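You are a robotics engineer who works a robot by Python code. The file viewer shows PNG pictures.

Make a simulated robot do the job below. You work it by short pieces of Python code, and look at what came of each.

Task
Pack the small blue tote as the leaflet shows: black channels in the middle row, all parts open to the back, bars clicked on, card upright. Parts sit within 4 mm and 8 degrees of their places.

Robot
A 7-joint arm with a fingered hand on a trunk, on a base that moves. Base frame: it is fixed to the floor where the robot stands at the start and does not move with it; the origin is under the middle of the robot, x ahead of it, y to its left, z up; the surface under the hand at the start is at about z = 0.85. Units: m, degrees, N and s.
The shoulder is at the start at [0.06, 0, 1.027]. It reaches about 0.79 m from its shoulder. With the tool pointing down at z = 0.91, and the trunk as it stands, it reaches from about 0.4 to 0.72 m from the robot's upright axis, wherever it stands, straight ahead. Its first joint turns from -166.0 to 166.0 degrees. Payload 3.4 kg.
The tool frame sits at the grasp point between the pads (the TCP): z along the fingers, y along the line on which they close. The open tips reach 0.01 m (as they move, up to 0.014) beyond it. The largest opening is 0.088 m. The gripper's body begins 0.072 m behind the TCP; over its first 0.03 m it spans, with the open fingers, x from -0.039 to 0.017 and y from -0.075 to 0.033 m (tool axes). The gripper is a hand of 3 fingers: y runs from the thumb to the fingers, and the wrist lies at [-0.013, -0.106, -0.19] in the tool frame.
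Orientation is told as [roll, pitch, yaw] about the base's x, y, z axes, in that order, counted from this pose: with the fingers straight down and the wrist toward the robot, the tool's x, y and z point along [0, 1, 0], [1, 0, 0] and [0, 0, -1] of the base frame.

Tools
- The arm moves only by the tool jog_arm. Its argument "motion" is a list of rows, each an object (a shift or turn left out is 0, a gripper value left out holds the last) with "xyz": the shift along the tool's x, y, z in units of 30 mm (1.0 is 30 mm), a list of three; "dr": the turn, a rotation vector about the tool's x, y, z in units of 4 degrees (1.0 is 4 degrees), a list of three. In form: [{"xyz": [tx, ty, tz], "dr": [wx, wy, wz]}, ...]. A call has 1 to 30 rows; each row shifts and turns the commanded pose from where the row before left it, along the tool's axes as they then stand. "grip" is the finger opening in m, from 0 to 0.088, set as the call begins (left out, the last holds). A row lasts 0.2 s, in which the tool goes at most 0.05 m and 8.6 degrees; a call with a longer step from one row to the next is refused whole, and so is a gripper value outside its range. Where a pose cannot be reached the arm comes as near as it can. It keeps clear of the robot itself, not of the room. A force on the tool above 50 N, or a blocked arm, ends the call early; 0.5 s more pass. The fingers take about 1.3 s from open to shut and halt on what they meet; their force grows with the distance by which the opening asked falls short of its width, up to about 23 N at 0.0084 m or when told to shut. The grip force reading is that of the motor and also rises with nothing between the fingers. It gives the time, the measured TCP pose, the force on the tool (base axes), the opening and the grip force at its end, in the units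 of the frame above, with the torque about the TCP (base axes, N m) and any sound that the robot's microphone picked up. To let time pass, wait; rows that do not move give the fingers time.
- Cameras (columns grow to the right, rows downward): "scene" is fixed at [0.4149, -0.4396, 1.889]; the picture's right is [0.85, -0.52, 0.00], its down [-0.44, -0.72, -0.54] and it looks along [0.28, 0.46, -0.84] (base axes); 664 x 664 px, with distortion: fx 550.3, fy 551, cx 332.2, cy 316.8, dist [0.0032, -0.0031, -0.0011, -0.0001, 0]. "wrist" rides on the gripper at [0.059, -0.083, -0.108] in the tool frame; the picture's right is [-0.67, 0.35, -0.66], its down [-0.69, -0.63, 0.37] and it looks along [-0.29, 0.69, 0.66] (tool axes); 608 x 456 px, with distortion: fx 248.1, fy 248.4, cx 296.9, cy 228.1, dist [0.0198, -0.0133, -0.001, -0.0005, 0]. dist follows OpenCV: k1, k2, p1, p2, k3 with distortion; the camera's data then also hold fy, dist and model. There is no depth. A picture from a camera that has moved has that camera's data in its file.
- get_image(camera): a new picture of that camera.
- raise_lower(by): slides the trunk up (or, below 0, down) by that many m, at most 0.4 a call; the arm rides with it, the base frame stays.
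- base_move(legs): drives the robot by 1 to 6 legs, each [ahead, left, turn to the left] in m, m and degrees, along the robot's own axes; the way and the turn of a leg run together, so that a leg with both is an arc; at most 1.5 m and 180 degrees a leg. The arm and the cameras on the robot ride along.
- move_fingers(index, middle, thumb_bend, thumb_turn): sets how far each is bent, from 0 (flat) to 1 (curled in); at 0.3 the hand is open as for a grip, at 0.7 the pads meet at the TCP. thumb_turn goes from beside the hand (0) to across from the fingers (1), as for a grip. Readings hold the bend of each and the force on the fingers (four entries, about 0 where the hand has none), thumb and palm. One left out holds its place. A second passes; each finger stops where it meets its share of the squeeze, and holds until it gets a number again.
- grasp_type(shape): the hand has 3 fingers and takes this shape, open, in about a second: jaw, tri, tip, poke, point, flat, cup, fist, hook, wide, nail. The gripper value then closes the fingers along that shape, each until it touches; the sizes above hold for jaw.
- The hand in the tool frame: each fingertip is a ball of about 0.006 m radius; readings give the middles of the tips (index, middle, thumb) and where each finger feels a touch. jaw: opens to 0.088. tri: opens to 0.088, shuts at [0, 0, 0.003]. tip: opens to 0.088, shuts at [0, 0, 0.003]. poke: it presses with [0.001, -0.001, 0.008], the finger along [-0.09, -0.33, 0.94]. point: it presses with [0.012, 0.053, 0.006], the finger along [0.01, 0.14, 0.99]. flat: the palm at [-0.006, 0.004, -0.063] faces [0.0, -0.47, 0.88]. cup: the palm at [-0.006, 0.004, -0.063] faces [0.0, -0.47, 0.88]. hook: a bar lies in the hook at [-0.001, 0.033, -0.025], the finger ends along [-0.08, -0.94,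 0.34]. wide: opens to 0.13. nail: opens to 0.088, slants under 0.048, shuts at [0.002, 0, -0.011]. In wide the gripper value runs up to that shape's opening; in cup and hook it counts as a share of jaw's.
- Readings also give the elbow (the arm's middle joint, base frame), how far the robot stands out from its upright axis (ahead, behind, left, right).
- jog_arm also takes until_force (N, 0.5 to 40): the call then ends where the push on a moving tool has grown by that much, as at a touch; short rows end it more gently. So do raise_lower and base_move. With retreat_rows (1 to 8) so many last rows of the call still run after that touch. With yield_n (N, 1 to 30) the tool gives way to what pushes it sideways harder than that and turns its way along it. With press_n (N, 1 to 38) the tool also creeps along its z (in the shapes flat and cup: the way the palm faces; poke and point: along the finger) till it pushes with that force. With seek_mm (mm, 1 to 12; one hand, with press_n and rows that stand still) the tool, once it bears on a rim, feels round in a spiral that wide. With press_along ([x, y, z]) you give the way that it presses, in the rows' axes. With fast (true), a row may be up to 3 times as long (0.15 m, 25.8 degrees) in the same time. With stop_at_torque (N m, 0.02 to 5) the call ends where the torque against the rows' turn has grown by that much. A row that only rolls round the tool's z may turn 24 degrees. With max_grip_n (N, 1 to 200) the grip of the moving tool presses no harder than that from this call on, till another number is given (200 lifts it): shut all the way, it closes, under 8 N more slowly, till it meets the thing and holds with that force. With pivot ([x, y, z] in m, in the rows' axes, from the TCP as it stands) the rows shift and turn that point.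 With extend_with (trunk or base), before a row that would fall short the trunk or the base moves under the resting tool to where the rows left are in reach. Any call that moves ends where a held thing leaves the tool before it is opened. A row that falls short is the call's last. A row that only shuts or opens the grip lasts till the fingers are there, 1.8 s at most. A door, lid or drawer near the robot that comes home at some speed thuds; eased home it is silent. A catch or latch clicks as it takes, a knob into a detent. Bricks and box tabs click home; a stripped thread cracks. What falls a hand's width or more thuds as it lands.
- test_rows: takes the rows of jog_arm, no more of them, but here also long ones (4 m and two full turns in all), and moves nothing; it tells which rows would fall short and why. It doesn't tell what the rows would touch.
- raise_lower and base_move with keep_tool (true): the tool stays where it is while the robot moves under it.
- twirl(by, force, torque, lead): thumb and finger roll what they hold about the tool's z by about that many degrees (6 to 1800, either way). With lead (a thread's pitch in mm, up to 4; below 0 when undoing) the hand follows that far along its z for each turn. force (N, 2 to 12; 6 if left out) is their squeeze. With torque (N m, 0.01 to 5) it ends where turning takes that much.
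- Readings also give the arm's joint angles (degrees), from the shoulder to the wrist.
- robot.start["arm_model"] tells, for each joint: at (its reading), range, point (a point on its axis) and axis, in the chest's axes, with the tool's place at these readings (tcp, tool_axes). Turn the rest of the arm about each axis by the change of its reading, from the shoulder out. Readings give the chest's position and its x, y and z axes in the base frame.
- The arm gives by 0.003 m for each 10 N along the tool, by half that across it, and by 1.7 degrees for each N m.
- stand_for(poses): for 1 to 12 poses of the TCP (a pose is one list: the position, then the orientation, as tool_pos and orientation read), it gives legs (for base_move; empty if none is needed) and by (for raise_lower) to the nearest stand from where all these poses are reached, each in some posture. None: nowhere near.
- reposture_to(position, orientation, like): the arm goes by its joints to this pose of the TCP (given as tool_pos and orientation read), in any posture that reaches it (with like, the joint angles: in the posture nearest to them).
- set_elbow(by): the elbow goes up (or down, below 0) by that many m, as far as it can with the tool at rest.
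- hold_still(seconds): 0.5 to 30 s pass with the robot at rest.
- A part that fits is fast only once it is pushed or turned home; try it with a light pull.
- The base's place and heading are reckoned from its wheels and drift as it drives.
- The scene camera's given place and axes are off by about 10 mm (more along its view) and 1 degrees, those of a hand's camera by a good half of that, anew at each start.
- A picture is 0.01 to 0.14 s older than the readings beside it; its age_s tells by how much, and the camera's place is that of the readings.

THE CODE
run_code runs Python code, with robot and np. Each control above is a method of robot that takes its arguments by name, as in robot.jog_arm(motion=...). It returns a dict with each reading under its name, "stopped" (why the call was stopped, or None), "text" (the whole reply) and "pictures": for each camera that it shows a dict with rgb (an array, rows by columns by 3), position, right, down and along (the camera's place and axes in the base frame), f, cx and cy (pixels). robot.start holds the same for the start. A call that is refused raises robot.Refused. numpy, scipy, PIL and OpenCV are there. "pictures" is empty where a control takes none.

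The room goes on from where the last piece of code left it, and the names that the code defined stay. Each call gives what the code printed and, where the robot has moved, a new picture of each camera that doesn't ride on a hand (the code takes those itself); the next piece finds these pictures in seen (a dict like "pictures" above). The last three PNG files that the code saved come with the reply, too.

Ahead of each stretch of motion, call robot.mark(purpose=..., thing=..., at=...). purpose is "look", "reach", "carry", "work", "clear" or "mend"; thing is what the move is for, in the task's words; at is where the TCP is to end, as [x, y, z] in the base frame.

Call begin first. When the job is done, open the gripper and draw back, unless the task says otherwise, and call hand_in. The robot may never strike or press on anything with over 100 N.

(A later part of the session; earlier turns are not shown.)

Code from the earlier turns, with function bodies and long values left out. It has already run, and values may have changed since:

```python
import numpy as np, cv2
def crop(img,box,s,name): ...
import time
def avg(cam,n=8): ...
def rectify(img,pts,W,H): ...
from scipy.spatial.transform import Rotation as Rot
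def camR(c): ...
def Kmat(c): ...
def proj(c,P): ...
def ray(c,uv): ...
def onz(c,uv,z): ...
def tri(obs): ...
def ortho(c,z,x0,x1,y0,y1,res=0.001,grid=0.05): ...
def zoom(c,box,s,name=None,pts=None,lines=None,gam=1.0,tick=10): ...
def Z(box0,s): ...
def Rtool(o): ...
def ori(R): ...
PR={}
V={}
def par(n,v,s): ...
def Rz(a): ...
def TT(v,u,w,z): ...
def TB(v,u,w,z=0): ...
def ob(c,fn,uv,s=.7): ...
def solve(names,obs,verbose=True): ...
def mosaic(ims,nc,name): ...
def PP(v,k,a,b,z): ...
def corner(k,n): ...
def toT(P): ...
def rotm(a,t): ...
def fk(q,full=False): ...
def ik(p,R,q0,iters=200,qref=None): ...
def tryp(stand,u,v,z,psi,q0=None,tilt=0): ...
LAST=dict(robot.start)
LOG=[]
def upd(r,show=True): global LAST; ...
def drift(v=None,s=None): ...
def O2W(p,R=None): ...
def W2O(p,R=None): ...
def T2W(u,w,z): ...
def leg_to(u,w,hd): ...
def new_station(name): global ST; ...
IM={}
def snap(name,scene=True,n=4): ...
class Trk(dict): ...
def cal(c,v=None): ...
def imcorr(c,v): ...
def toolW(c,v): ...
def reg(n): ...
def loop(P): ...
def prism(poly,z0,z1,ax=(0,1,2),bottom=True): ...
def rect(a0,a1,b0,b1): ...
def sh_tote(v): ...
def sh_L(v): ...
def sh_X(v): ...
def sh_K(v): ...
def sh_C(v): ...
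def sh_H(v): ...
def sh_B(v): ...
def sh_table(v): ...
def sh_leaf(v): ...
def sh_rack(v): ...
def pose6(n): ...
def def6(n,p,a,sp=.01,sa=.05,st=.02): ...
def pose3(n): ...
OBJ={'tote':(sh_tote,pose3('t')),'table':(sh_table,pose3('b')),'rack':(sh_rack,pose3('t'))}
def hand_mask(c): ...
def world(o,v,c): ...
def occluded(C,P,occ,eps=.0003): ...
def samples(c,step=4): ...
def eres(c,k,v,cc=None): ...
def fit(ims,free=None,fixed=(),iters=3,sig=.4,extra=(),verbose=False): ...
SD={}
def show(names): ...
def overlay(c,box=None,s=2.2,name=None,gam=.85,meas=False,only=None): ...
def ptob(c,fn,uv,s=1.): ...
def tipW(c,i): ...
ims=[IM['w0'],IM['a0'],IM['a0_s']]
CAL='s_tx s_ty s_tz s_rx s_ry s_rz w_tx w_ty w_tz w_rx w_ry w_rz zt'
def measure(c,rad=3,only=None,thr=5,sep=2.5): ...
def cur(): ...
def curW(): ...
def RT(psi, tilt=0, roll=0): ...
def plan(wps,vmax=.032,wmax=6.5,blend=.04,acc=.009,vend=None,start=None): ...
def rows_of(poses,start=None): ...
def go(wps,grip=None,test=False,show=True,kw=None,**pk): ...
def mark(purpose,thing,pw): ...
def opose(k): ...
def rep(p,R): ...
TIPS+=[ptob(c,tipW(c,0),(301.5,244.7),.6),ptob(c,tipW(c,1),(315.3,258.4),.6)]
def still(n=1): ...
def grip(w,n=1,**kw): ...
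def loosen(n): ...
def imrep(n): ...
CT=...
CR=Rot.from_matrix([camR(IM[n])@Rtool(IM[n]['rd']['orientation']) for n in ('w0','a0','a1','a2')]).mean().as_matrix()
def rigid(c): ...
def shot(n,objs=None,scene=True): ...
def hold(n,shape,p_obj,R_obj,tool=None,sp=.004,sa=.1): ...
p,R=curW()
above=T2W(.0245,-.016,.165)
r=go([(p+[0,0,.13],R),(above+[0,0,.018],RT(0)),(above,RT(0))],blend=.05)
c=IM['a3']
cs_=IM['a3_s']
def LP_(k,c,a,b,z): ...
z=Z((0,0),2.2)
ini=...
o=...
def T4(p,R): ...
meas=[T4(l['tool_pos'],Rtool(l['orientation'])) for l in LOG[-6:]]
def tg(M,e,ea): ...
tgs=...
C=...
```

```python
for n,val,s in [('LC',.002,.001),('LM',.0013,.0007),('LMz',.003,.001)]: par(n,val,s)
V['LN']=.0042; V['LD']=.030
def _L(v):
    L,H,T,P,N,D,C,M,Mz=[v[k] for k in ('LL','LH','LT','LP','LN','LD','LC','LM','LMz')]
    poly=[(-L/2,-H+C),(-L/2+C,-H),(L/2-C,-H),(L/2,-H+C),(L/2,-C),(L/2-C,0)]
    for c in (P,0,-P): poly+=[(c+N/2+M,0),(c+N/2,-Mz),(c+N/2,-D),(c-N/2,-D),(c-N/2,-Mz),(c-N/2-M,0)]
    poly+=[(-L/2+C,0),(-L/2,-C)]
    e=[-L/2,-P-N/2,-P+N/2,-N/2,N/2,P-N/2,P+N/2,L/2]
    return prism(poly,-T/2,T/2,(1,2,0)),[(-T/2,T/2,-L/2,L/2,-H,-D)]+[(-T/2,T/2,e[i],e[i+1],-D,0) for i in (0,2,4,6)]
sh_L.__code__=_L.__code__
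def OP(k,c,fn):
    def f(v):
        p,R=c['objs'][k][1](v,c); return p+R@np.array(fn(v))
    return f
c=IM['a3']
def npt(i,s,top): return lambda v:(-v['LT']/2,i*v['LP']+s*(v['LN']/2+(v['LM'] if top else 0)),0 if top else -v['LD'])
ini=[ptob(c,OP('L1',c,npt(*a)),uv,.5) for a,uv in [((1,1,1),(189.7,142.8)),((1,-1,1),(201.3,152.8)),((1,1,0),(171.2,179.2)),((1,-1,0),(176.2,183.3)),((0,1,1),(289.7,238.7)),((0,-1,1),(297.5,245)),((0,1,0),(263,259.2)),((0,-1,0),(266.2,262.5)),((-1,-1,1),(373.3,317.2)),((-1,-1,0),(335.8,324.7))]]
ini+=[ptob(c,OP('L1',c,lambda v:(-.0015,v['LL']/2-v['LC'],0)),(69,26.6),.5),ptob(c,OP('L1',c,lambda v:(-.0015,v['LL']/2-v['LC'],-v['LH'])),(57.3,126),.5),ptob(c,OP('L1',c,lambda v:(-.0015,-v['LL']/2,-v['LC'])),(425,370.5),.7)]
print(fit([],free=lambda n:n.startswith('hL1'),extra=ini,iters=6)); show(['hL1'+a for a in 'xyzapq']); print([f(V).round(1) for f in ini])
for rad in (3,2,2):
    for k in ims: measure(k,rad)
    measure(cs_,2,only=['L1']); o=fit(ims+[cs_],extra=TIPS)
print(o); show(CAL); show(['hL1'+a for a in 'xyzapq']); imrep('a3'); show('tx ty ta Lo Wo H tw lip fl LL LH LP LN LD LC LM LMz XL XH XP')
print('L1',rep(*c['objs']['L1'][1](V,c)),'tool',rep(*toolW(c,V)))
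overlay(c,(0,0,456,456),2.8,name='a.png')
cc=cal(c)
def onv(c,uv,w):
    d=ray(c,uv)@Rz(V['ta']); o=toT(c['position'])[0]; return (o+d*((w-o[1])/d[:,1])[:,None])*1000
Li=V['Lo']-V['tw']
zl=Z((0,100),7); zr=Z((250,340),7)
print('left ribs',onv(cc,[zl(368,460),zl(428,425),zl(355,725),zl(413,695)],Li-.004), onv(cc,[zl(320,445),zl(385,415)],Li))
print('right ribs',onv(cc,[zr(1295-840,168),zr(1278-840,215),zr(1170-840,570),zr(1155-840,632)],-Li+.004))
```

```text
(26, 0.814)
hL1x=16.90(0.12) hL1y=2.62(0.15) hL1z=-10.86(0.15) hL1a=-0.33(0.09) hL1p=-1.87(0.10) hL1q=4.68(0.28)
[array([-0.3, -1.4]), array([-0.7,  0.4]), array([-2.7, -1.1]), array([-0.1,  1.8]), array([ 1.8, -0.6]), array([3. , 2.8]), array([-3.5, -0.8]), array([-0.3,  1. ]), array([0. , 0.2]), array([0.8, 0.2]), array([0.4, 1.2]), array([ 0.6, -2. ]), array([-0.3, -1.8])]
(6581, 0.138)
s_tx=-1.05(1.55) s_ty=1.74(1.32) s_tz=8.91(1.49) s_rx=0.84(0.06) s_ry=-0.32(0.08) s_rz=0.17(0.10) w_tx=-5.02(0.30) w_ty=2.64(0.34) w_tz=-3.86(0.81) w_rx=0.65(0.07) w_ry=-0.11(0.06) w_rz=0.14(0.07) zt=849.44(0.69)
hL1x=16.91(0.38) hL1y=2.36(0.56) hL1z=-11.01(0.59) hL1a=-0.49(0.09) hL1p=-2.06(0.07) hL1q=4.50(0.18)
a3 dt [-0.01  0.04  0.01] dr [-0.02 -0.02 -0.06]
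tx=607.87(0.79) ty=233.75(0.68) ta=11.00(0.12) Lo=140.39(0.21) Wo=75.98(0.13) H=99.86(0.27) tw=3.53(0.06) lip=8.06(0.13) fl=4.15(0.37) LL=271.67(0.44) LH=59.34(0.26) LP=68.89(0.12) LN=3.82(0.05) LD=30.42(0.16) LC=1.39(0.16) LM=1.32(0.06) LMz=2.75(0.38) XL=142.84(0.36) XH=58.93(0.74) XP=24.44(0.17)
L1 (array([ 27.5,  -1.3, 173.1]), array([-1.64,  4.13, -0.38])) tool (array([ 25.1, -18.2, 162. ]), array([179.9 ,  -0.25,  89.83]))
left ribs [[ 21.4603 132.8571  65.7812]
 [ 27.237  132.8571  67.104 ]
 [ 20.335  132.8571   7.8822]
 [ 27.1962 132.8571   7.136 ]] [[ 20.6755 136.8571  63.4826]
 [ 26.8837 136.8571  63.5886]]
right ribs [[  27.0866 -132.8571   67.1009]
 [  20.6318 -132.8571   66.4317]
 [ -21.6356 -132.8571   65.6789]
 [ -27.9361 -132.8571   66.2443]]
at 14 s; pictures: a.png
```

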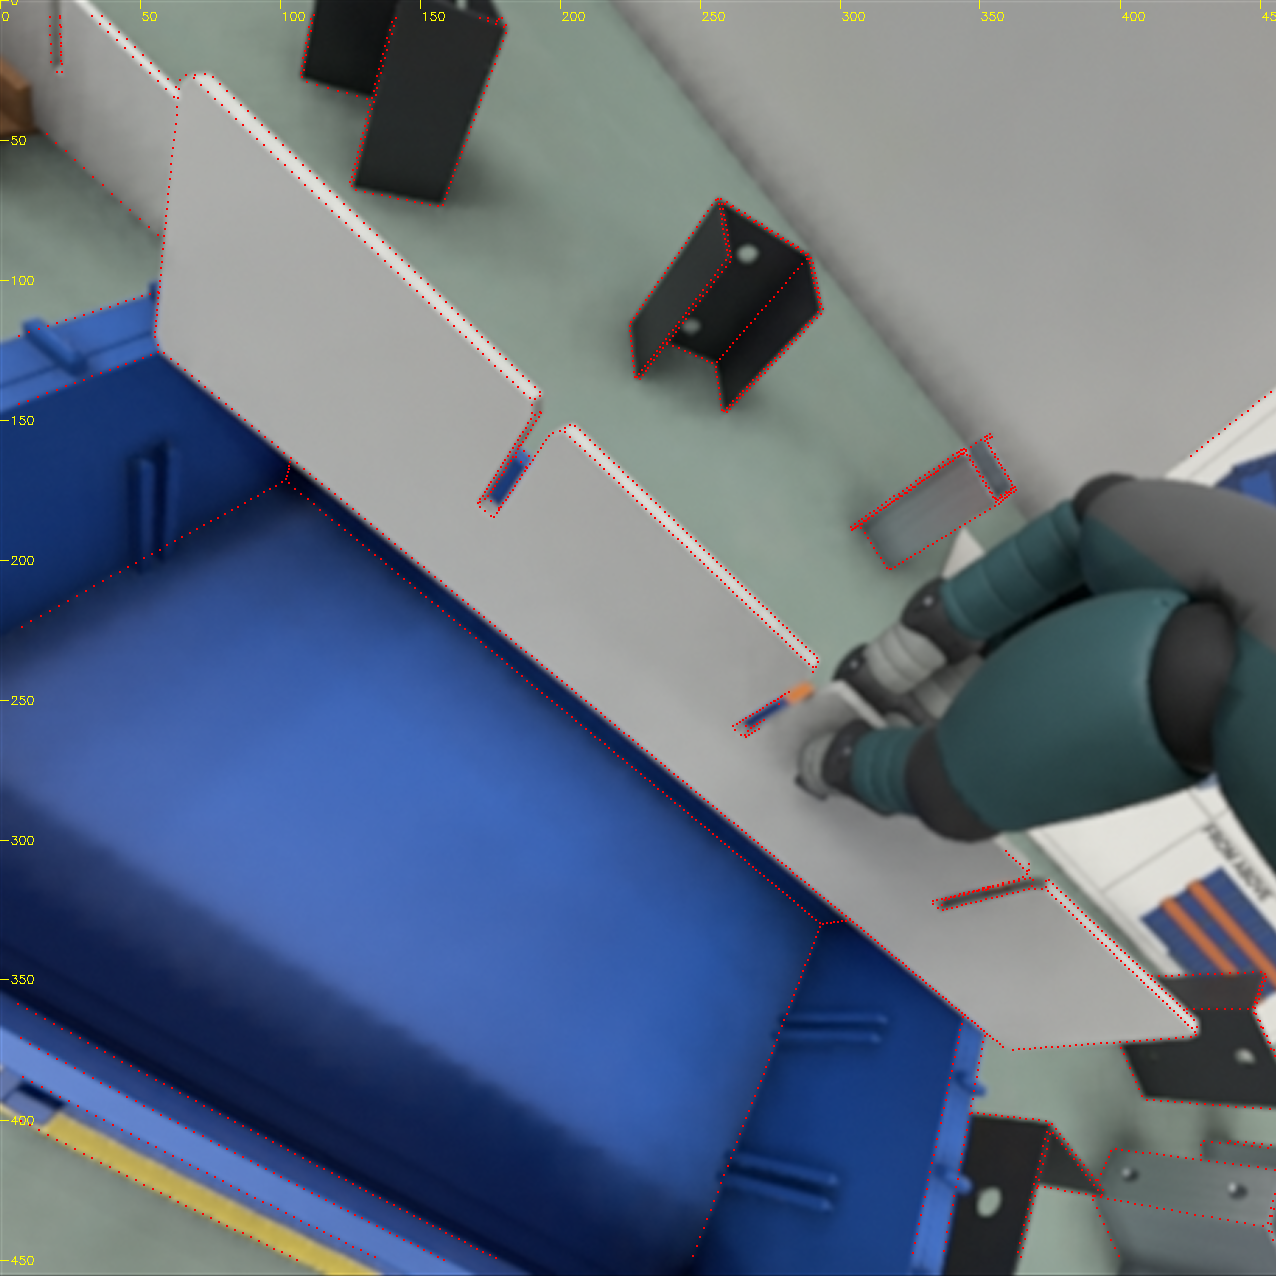

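```python
def adopt(c):
    p,R=W2O(*toolW(c,V)); LAST['tool_pos']=list(p); LAST['orientation']=list(ori(R))
def tool_for(k,p_obj,R_obj):
    a,B=OBJ[k][1].rel(V); R=R_obj@B.T; return p_obj-R@a,R
def RO(psi=0): return Rz(V['ta']+np.radians(psi))
def rehold(k,n,sp=.002,sa=.03):
    a,B=OBJ[k][1].rel(V); p,R=curW(); OBJ[k]=hold(n,OBJ[k][0],p+R@a,R@B,sp=sp,sa=sa)
NS=[4]
def look(k=None,rads=(3,2,2),extra_free=(),pic=True,sp=.002,sa=.03,box=None,scene=True):
    n='i%d'%NS[0]; NS[0]+=1
    if k: rehold(k,'h'+n+'_',sp,sa)
    c=shot(n); s=IM[n+'_s']
    fr=lambda m:m.startswith(n+'.') or m.startswith('h'+n+'_') or any(m.startswith(e) for e in extra_free)
    for rad in rads:
        measure(c,rad); s['M']={}
        if k and scene: measure(s,min(rad,2),only=[k])
        o=fit([c,s],free=fr)
    adopt(c); print(n,o,end=' '); imrep(n)
    if k:
        a,B=OBJ[k][1].rel(V); print('  ',k,*rep(*OBJ[k][1](V,c)),'in hand',(a*1000).round(1),'sd',np.round([SD['h'+n+'_'+x]*1000 for x in 'xyz'],1))
    if pic: overlay(c,box or (0,0,456,456),2.6,name='a.png')
    return c
adopt(IM['a3'])
r=go([tool_for('L1',T2W(.0243,0,.1+V['LH']+.004),RO())],vmax=.008,wmax=1.6,acc=.003)
c=look('L1'); ims.append(c)
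```

```text
t 15.8 pos [0.6296, 0.2164, 1.0015] ori [1.8, -4.4, 11.5] F [-0.8, 0.8, 0.1] T [0.01, 0.02, -0.02] w 0.0 gf 22.8 q [34.6, 7.0, 0.7, 107.7, 39.9, 36.7, -59.7]  
   {'touch': [[0.0039, 0.0015, 0.0032], [-0.0083, 0.0022, 0.0015], [0.0011, -0.0003, 0.0013]], "joints allow a turn about the tool's z of": [20.0, -110.0]}
   rows 6 err mm [-2.2  0.4  0.4] deg [-0.05 -0.18  0.44] T-frame [ 20.7 -15.7 152.1]
i4 (896, 0.134) i4 dt [-0.36  0.25  0.49] dr [-0.08  0.12 -0.01]
   L1 [ 22.3   1.  163.8] [-0.39  0.05  0.34] in hand [ 17.    2.4 -11. ] sd [0.1 0.1 0.1]
at 16 s; pictures: scene, a.png
```

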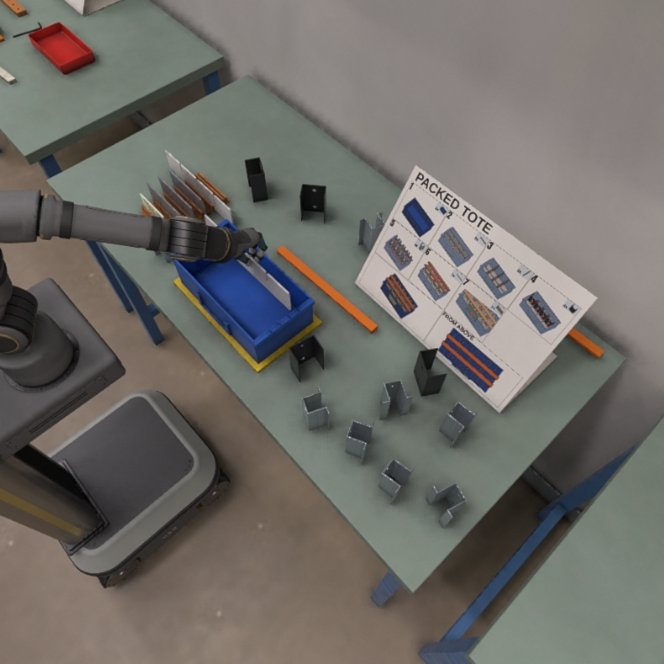

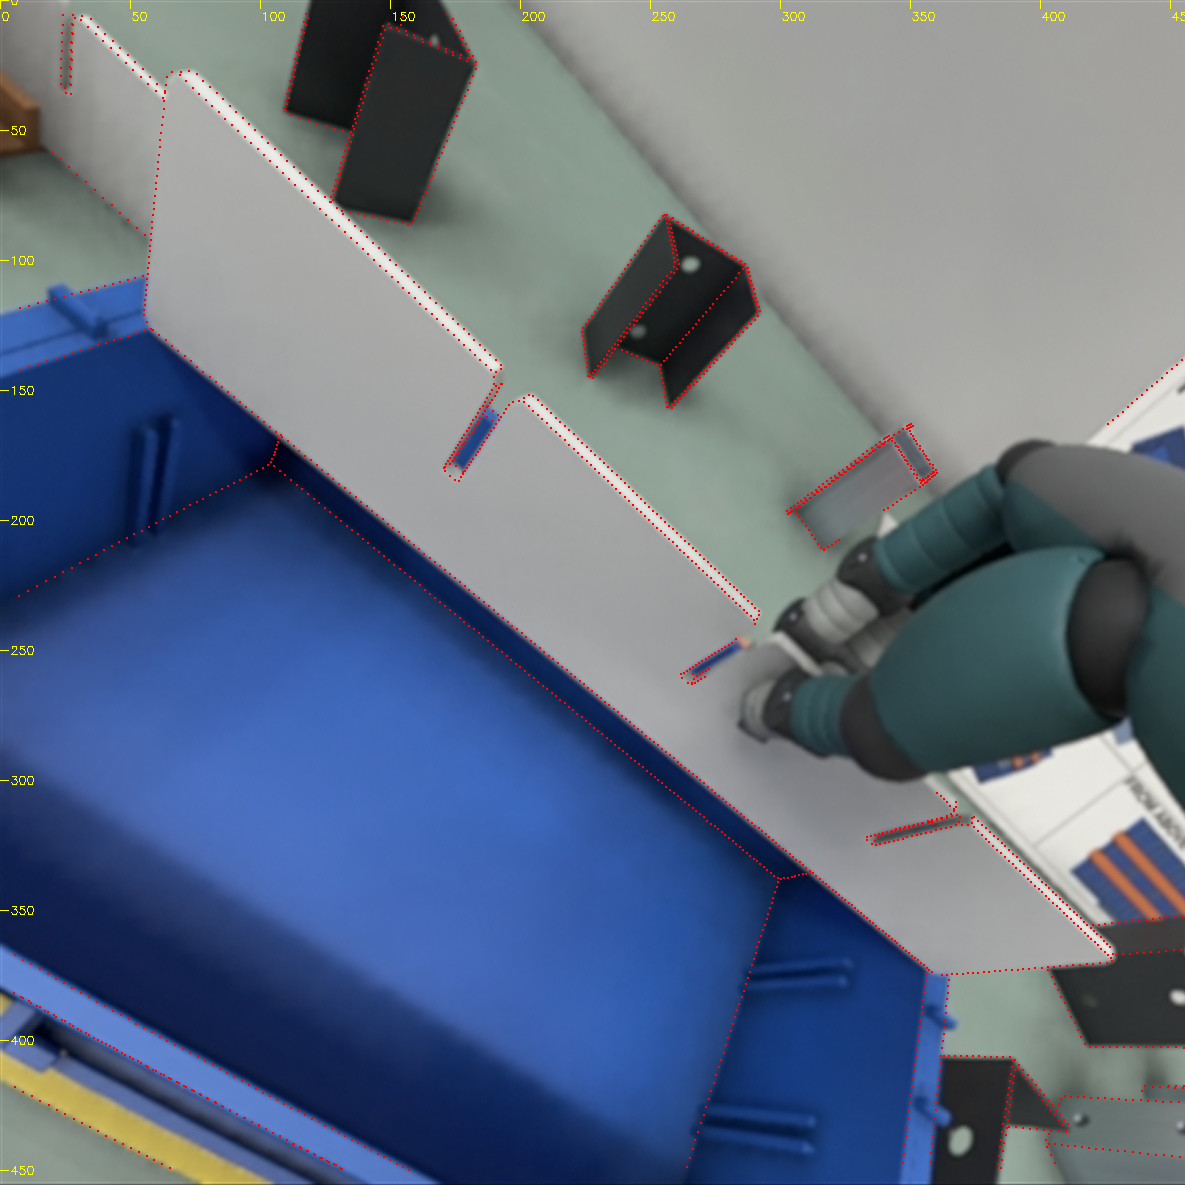

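```python
r=go([tool_for('L1',T2W(.0243,0,.1+V['LH']+.002),RO()),tool_for('L1',T2W(.0243,0,.070+V['LH']),RO())],vmax=.005,wmax=1,acc=.002,blend=.002,kw=dict(until_force=3))
c=look('L1'); ims.append(c)
```

```text
t 17.5 pos [0.6303, 0.2168, 0.9888] ori [2.1, -3.9, 11.1] F [0.6, 1.6, 0.9] T [0.0, -0.02, -0.02] w 0.0 gf 22.6 q [34.7, 8.3, 0.9, 108.5, 41.2, 35.2, -60.9] STOP stopped in row 6: the force on the tool changed by as much as was asked; the commanded pose now lies on the row's line, as far along as the tool got
   {'touch': [[0.0057, 0.0027, 0.003], [-0.0078, 0.001, 0.0021], [0.0017, -0.0007, 0.0033]], "joints allow a turn about the tool's z of": [20.0, -110.0], 'stopped in row 6': "the force on the tool changed by as much as was asked; the commanded pose now lies on the row's line, as far along as the tool got"}
   rows 10 err mm [-1.6  0.9 21.8] deg [-0.06  0.41  0.05] T-frame [ 21.5 -15.4 139.4]
i5 (746, 0.331) i5 dt [-0.17  0.35  0.15] dr [-0.07 -0.04 -0.13]
   L1 [ 23.7   1.6 151.8] [-1.03  0.4  -0.45] in hand [ 17.5   2.6 -11.5] sd [0.1 0.1 0.1]
at 18 s; pictures: scene, a.png
```

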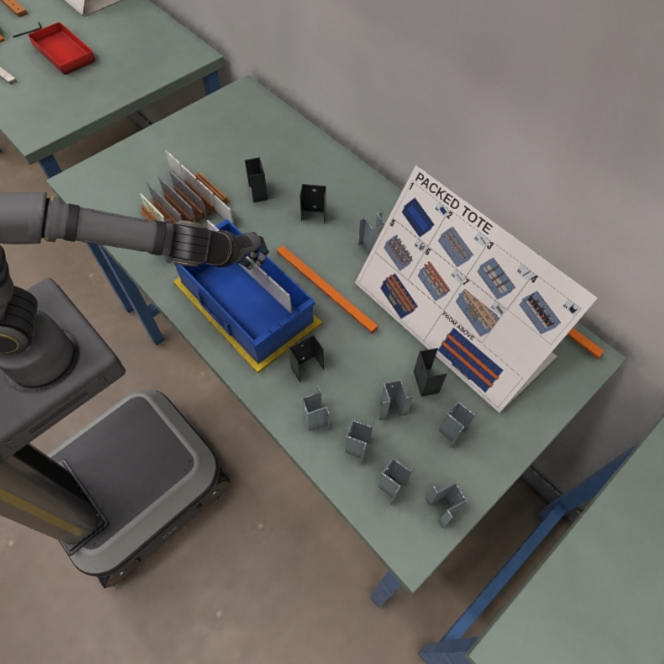

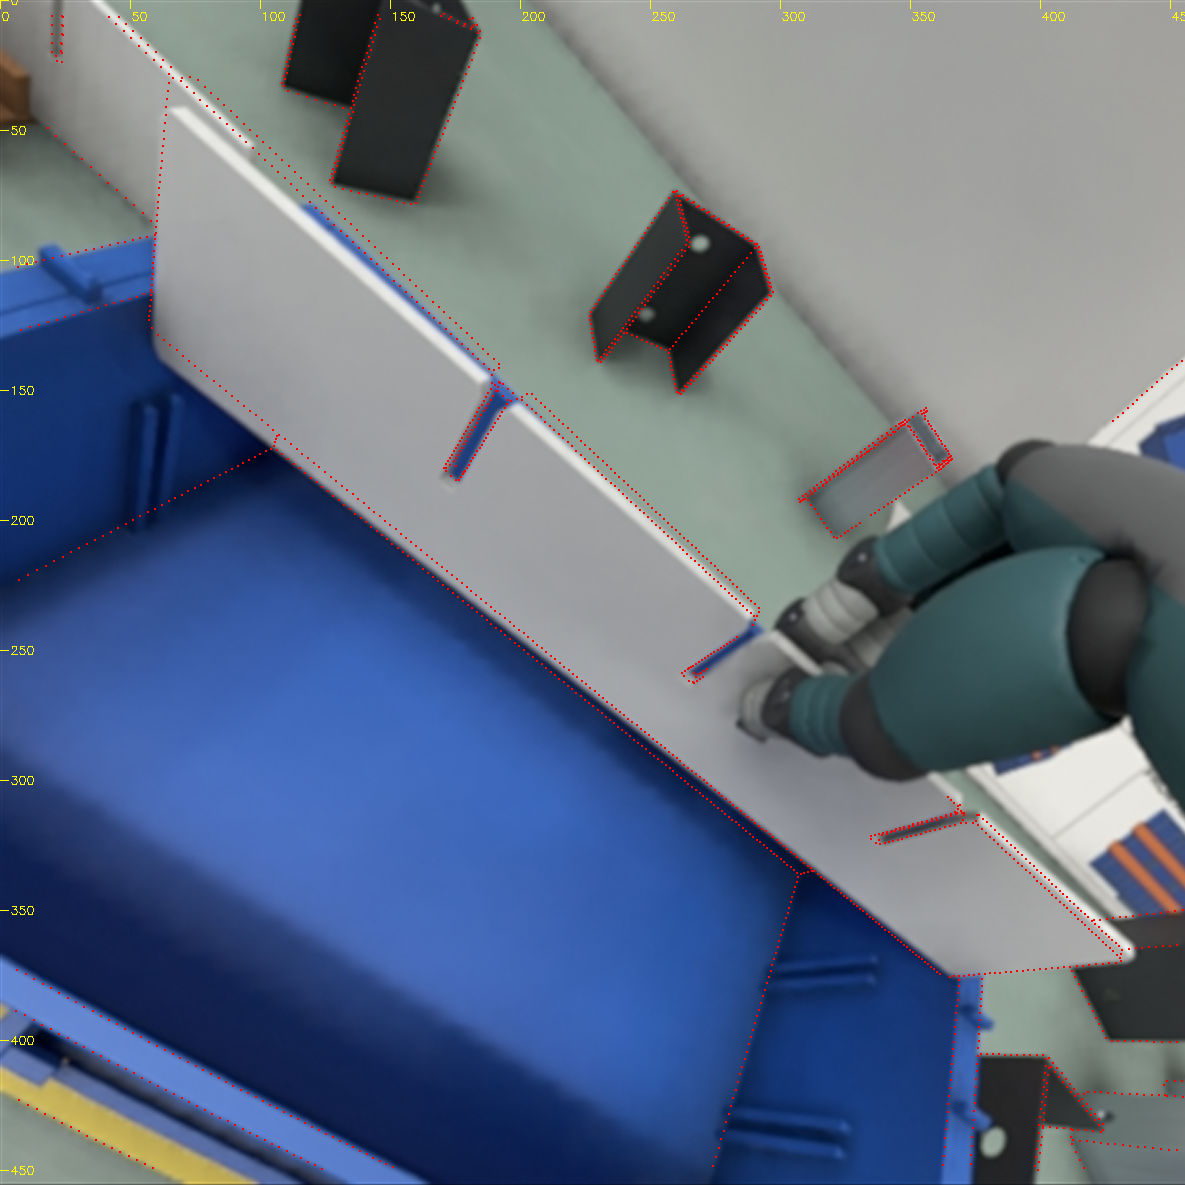

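```python
from scipy.ndimage import gaussian_filter
def gradimg(c,sg):
    key='g%.1f'%sg
    if key not in c:
        f=(c['flt']/255)**1.3; c[key]=(np.stack([gaussian_filter(f[...,j],sg,order=(0,1)) for j in range(3)],-1),np.stack([gaussian_filter(f[...,j],sg,order=(1,0)) for j in range(3)],-1))
    return c[key]
def coarse(c,k,names,spread,n=400,gens=8,seed=0,cs=None):
    """search the pose parameters of object k for the best edge support"""
    rng=np.random.default_rng(seed); x0=np.array([V[m] for m in names]); data=[]
    for im in [c]+([cs] if cs is not None else []):
        cc=cal(im); E,_=im['objs'][k][0](V); p,R=im['objs'][k][1](V,im); occ=[world(o,V,im)[1] for o in im['objs'].values()]
        P=[];D=[]
        for a,b in E:
            m=int(np.linalg.norm(a-b)/.004)
            if m: t=(np.arange(m)+.5)/m; P.append(a+t[:,None]*(b-a)); D.append(np.tile((b-a)/np.linalg.norm(b-a),(m,1)))
        P=np.concatenate(P);D=np.concatenate(D); Pw=P@R.T+p; uv=proj(cc,Pw); msk=hand_mask(im); h,w=msk.shape
        ok=(uv[:,0]>5)&(uv[:,0]<w-6)&(uv[:,1]>5)&(uv[:,1]<h-6); ok[ok]&=msk[uv[ok,1].astype(int),uv[ok,0].astype(int)]==0; ok[ok]&=~occluded(cc['position'],Pw[ok],occ)
        if ok.sum()>5: data.append((im,cc,P[ok],D[ok]))
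    def score(x,sg):
        for m,a in zip(names,x): V[m]=a
        tot=0
        for im,cc,P,D in data:
            p,R=im['objs'][k][1](V,im); Pw=P@R.T+p; uv=proj(cc,np.r_[Pw,Pw+1e-4*D@R.T]); T=uv[len(P):]-uv[:len(P)]; uv=uv[:len(P)]; T/=np.linalg.norm(T,axis=1,keepdims=True)+1e-12
            gx,gy=gradimg(im,sg if im['f']<400 else 1.0); i=np.clip(np.round(uv[:,1]).astype(int),0,gx.shape[0]-1);j=np.clip(np.round(uv[:,0]).astype(int),0,gx.shape[1]-1)
            g=np.linalg.norm(gx[i,j]*-T[:,1:]+gy[i,j]*T[:,:1],axis=1); tot+=np.sum(g/(g+.03))
        return tot
    mu=x0.copy(); C=np.diag(np.array(spread,float)**2); best=x0
    for gi in range(gens):
        sg=2.0 if gi<gens//2 else 1.0
        X=np.r_[[best],rng.multivariate_normal(mu,C,n)]; s=np.array([score(x,sg) for x in X]); o=np.argsort(-s)[:n//10]; best=X[o[0]]
        w=np.log(len(o)+1)-np.log(np.arange(len(o))+1); w/=w.sum(); d=X[o]-mu; mu=w@X[o]; C=.25*C+.75*(d.T*w)@d
    sc_=score(best,1.0)
    return round(sc_/sum(len(d[2]) for d in data),3)
def relook(c,k,spread=(.002,.002,.002,.03,.05,.04),rads=(3,2,2),pic=True,box=None,seed=0):
    n=c['nm']; s=IM[n+'_s']; names=['h'+n+'_'+a for a in 'xyzapq']
    print('score',coarse(c,k,names,spread,cs=s,seed=seed))
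    for m in names: PR[m]=(V[m],PR[m][1])
    fr=lambda m:m.startswith(n+'.') or m.startswith('h'+n+'_')
    for rad in rads:
        measure(c,rad); measure(s,min(rad,2),only=[k]); o=fit([c,s],free=fr)
    adopt(c); a,B=OBJ[k][1].rel(V); print(n,o,k,*rep(*OBJ[k][1](V,c)),'in hand',(a*1000).round(1)); imrep(n)
    if pic: overlay(c,box or (0,0,456,456),2.6,name='a.png')
t0=time.time(); c=IM['i5']; relook(c,'L1'); print(time.time()-t0)
def ends(k,c):
    p,R=c['objs'][k][1](V,c); L,H=(V['LL'],V['LH']) if k[0]=='L' else (V['XL'],V['XH']) if k[0]=='X' else (V['KL'],V['KH'])
    print('   bottom ends',(toT([p+R@[0,s*L/2,-H] for s in (1,-1)])*1000).round(1).tolist(),'top ends',(toT([p+R@[0,s*L/2,0] for s in (1,-1)])*1000).round(1).tolist())
for n in ('a3','i4','i5'): ends('L1',IM[n])
print(V['Lo']-V['tw'])
mosaic([overlay(c,(30,80,100,170),9,gam=.7),overlay(c,(330,340,400,430),9,gam=.7)],2,'b.png')
overlay(IM['i5_s'],(230,230,330,340),10,'c.png',gam=.7)
```

```text
score 0.789
i5 (895, 0.173) L1 [ 23.3   2.1 150.5] [-3.   -0.15 -0.3 ] in hand [ 18.    2.2 -10.2]
i5 dt [-0.18  0.36  0.11] dr [-0.08 -0.04 -0.13]
4.8231072425842285
   bottom ends [[23.8, 132.8, 110.1], [22.6, -138.7, 117.8]] top ends [[28.1, 134.5, 169.2], [26.9, -137.1, 177.0]]
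   bottom ends [[21.4, 136.4, 103.6], [23.0, -135.2, 105.4]] top ends [[21.5, 136.8, 162.9], [23.1, -134.8, 164.7]]
   bottom ends [[24.2, 134.6, 84.1], [22.7, -136.7, 98.3]] top ends [[24.1, 137.7, 143.4], [22.6, -133.6, 157.6]]
0.1368571094271495
at 18 s; pictures: a.png, b.png, c.png
```

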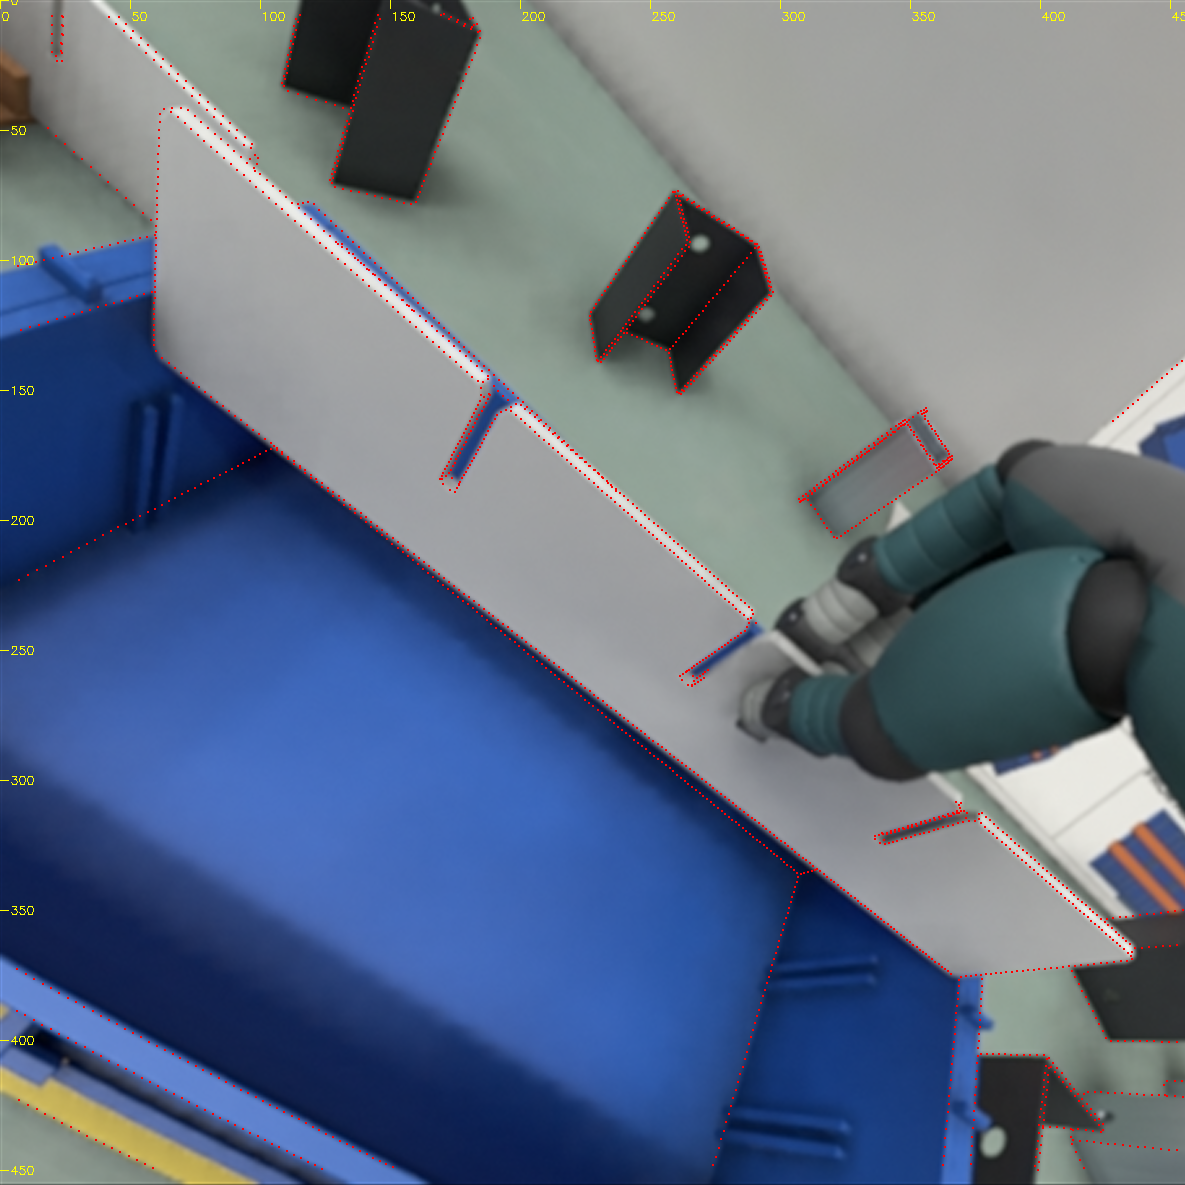

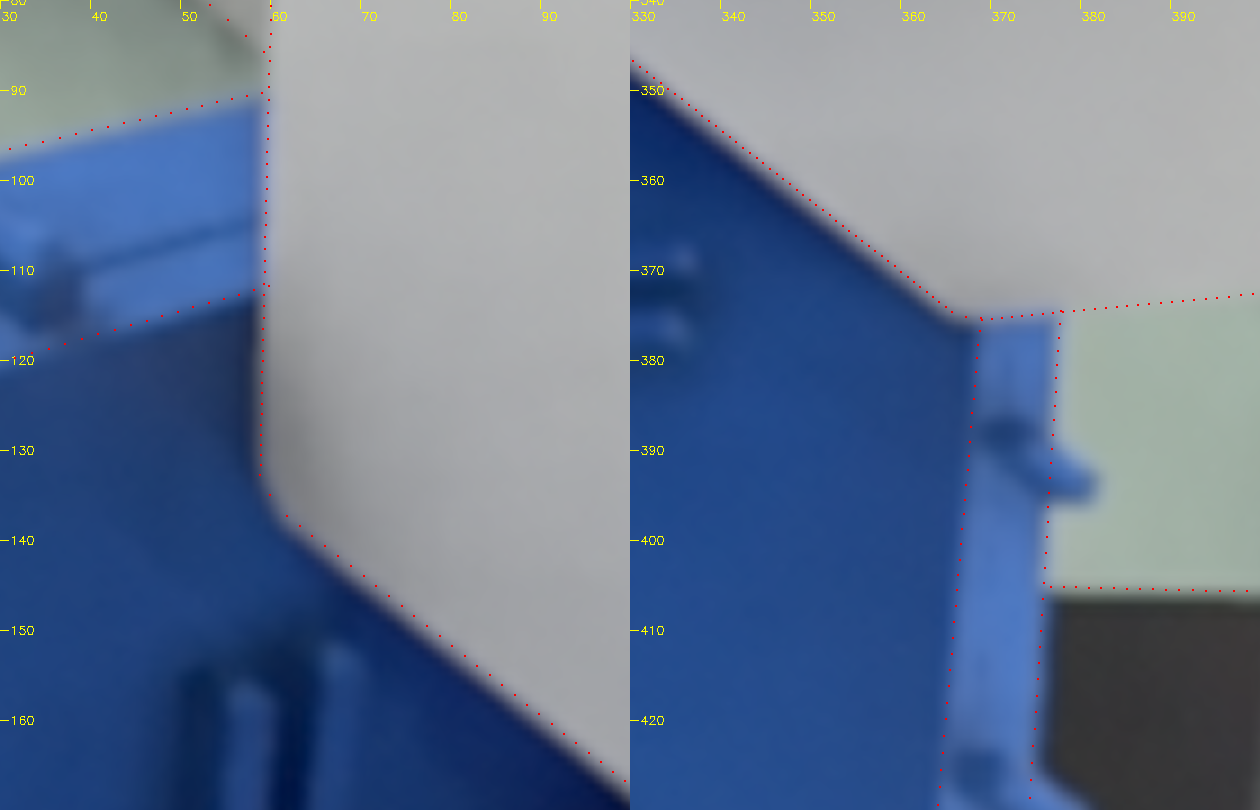

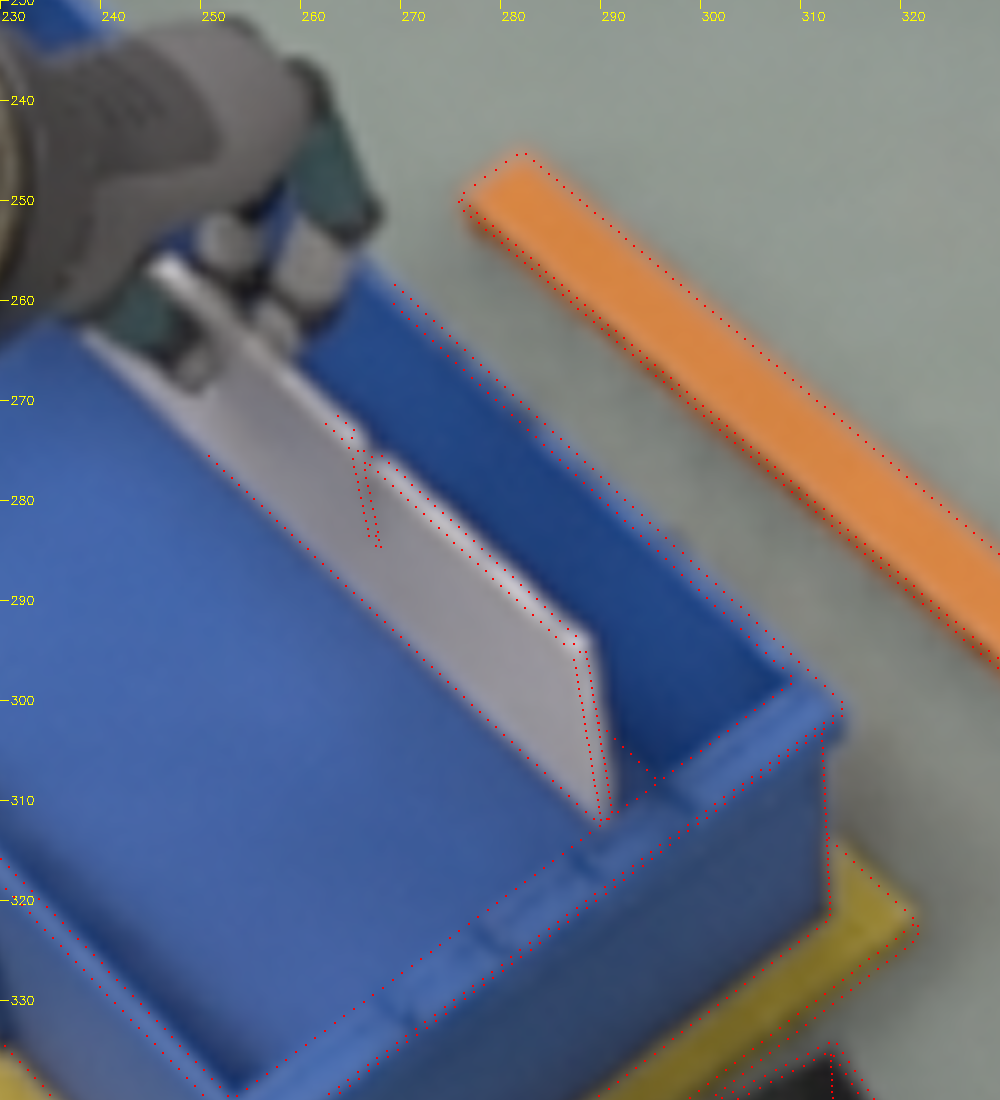

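```python
_look=look
def look(k=None,spread=(.0015,.0015,.0015,.02,.03,.03),pic=True,box=None,search=True,**kw):
    c=_look(k,pic=False,**kw)
    if k and search:
        n=c['nm']; s=IM[n+'_s']; names=['h'+n+'_'+a for a in 'xyzapq']
        nres=len(c['M'].get(k,[[]])[0]); q=np.mean(np.abs(eres(c,k,V))<.5) if nres else 0
        tot=len(samples(c).get(k,[[]])[0]); good=q*nres/max(tot,1); print('   inliers %.2f'%good)
        if good<.62: relook(c,k,spread,pic=False)
        if k[0] in 'LXK': ends(k,c)
    if pic: overlay(c,box or (0,0,456,456),2.6,name='a.png')
    return c
r=go([tool_for('L1',T2W(.0243,.0003,.089+V['LH']),RO())],vmax=.004,wmax=.6,acc=.002,kw=dict(until_force=4))
c=look('L1'); ims.append(c)
```

```text
t 19.5 pos [0.6317, 0.2162, 0.9867] ori [4.4, -4.2, 11.1] F [-0.3, 3.5, 0.8] T [-0.06, 0.02, -0.02] w 0.0 gf 23.0 q [35.8, 9.6, 0.9, 107.4, 43.9, 37.4, -62.6] STOP stopped in row 7: the force on the tool changed by as much as was asked; the commanded pose now lies on the row's line, as far along as the tool got
   {'touch': [[0.0049, 0.002, 0.0027], [-0.0081, 0.002, 0.0024], [0.0016, -0.0011, 0.0023]], "joints allow a turn about the tool's z of": [20.0, -110.0], 'stopped in row 7': "the force on the tool changed by as much as was asked; the commanded pose now lies on the row's line, as far along as the tool got"}
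   rows 7 err mm [-0.3  0.4  0.7] deg [-0.46 -0.47  0.07] T-frame [ 22.7 -16.3 137.3]
i6 (792, 0.342) i6 dt [-0.03  1.5   0.11] dr [ 0.01  0.08 -0.09]
   L1 [ 24.3   2.1 149.5] [-1.7  -0.3  -0.43] in hand [ 18.    2.1 -10.2] sd [0.1 0.1 0.1]
   inliers 0.29
score 0.791
i6 (916, 0.174) L1 [ 24.7   2.8 148.6] [-3.82  0.03 -0.73] in hand [18.7  2.4 -9.2]
i6 dt [-0.02  1.47  0.13] dr [ 0.01  0.08 -0.09]
   bottom ends [[26.3, 134.3, 80.4], [22.9, -136.7, 98.5]] top ends [[26.4, 138.3, 139.6], [23.0, -132.8, 157.7]]
at 19 s; pictures: scene, a.png
```

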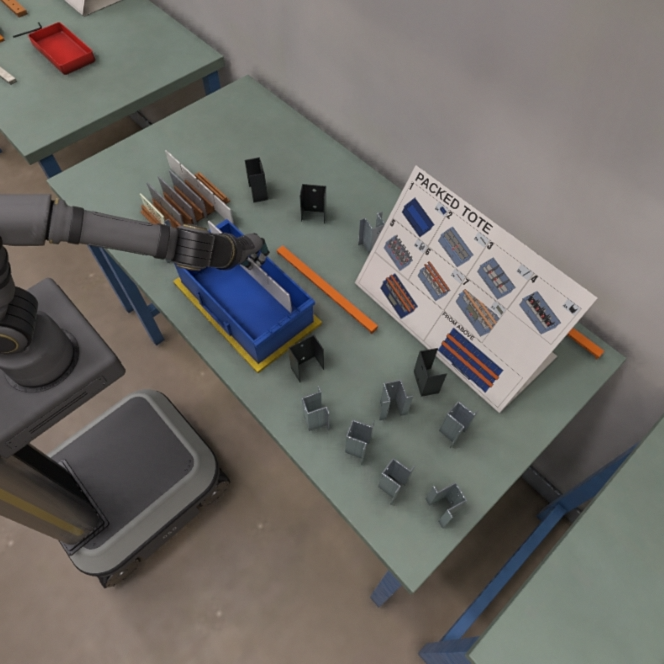

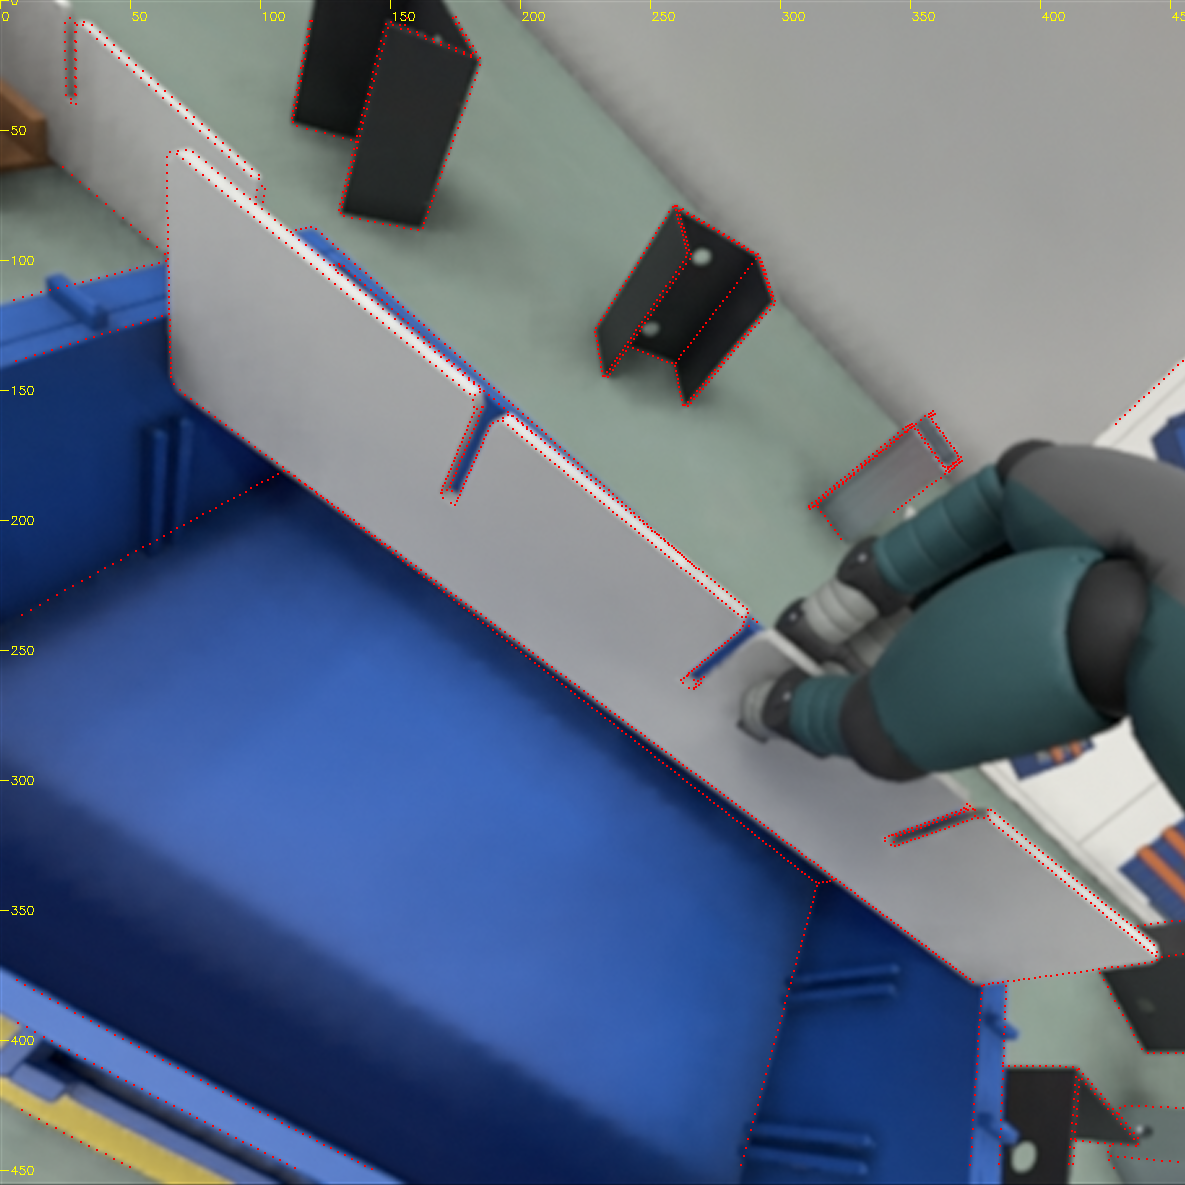

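```python
c=IM['i6']
LAST['tool_pos']=list(c['rd']['tool_pos']); LAST['orientation']=list(c['rd']['orientation'])
p,R=curW(); left=RO()@[0,1,0]
r=go([(p+left*.0024+[0,0,.001],R),tool_for('L1',T2W(.0243,.0003,.097+V['LH']),RO())],vmax=.002,wmax=.6,acc=.002,blend=.0005)
c=look('L1'); ims.append(c)
```

```text
t 21.4 pos [0.6322, 0.2148, 0.9942] ori [8.7, -4.1, 11.5] F [0.4, 0.5, -0.5] T [0.02, 0.03, -0.03] w 0.0 gf 22.9 q [37.2, 11.4, 0.5, 104.3, 45.6, 42.9, -62.4]  
   {'touch': [[0.005, 0.0018, 0.0025], [-0.0076, 0.0025, 0.0021], [-0.0004, -0.0008, 0.0021]], "joints allow a turn about the tool's z of": [30.0, -100.0]}
   rows 9 err mm [ 0.2 -0.8  0.4] deg [0.38 0.17 0.05] T-frame [ 23.  -17.7 144.8]
i7 (691, 0.275) i7 dt [ 0.05  1.18 -0.37] dr [-0.02  0.1  -0.1 ]
   L1 [ 25.4  -0.8 157.4] [2.67 0.26 0.24] in hand [ 18.1   2.6 -10.1] sd [0.1 0.1 0.2]
   inliers 0.24
score 0.785
i7 (819, 0.151) L1 [ 24.9  -1.8 157.8] [5.28 0.19 1.08] in hand [ 17.2   2.2 -10.6]
i7 dt [ 0.05  1.18 -0.36] dr [-0.02  0.11 -0.1 ]
   bottom ends [[22.1, 138.9, 111.2], [27.1, -131.6, 86.2]] top ends [[22.4, 133.4, 170.2], [27.4, -137.0, 145.3]]
at 21 s; pictures: scene, a.png
```

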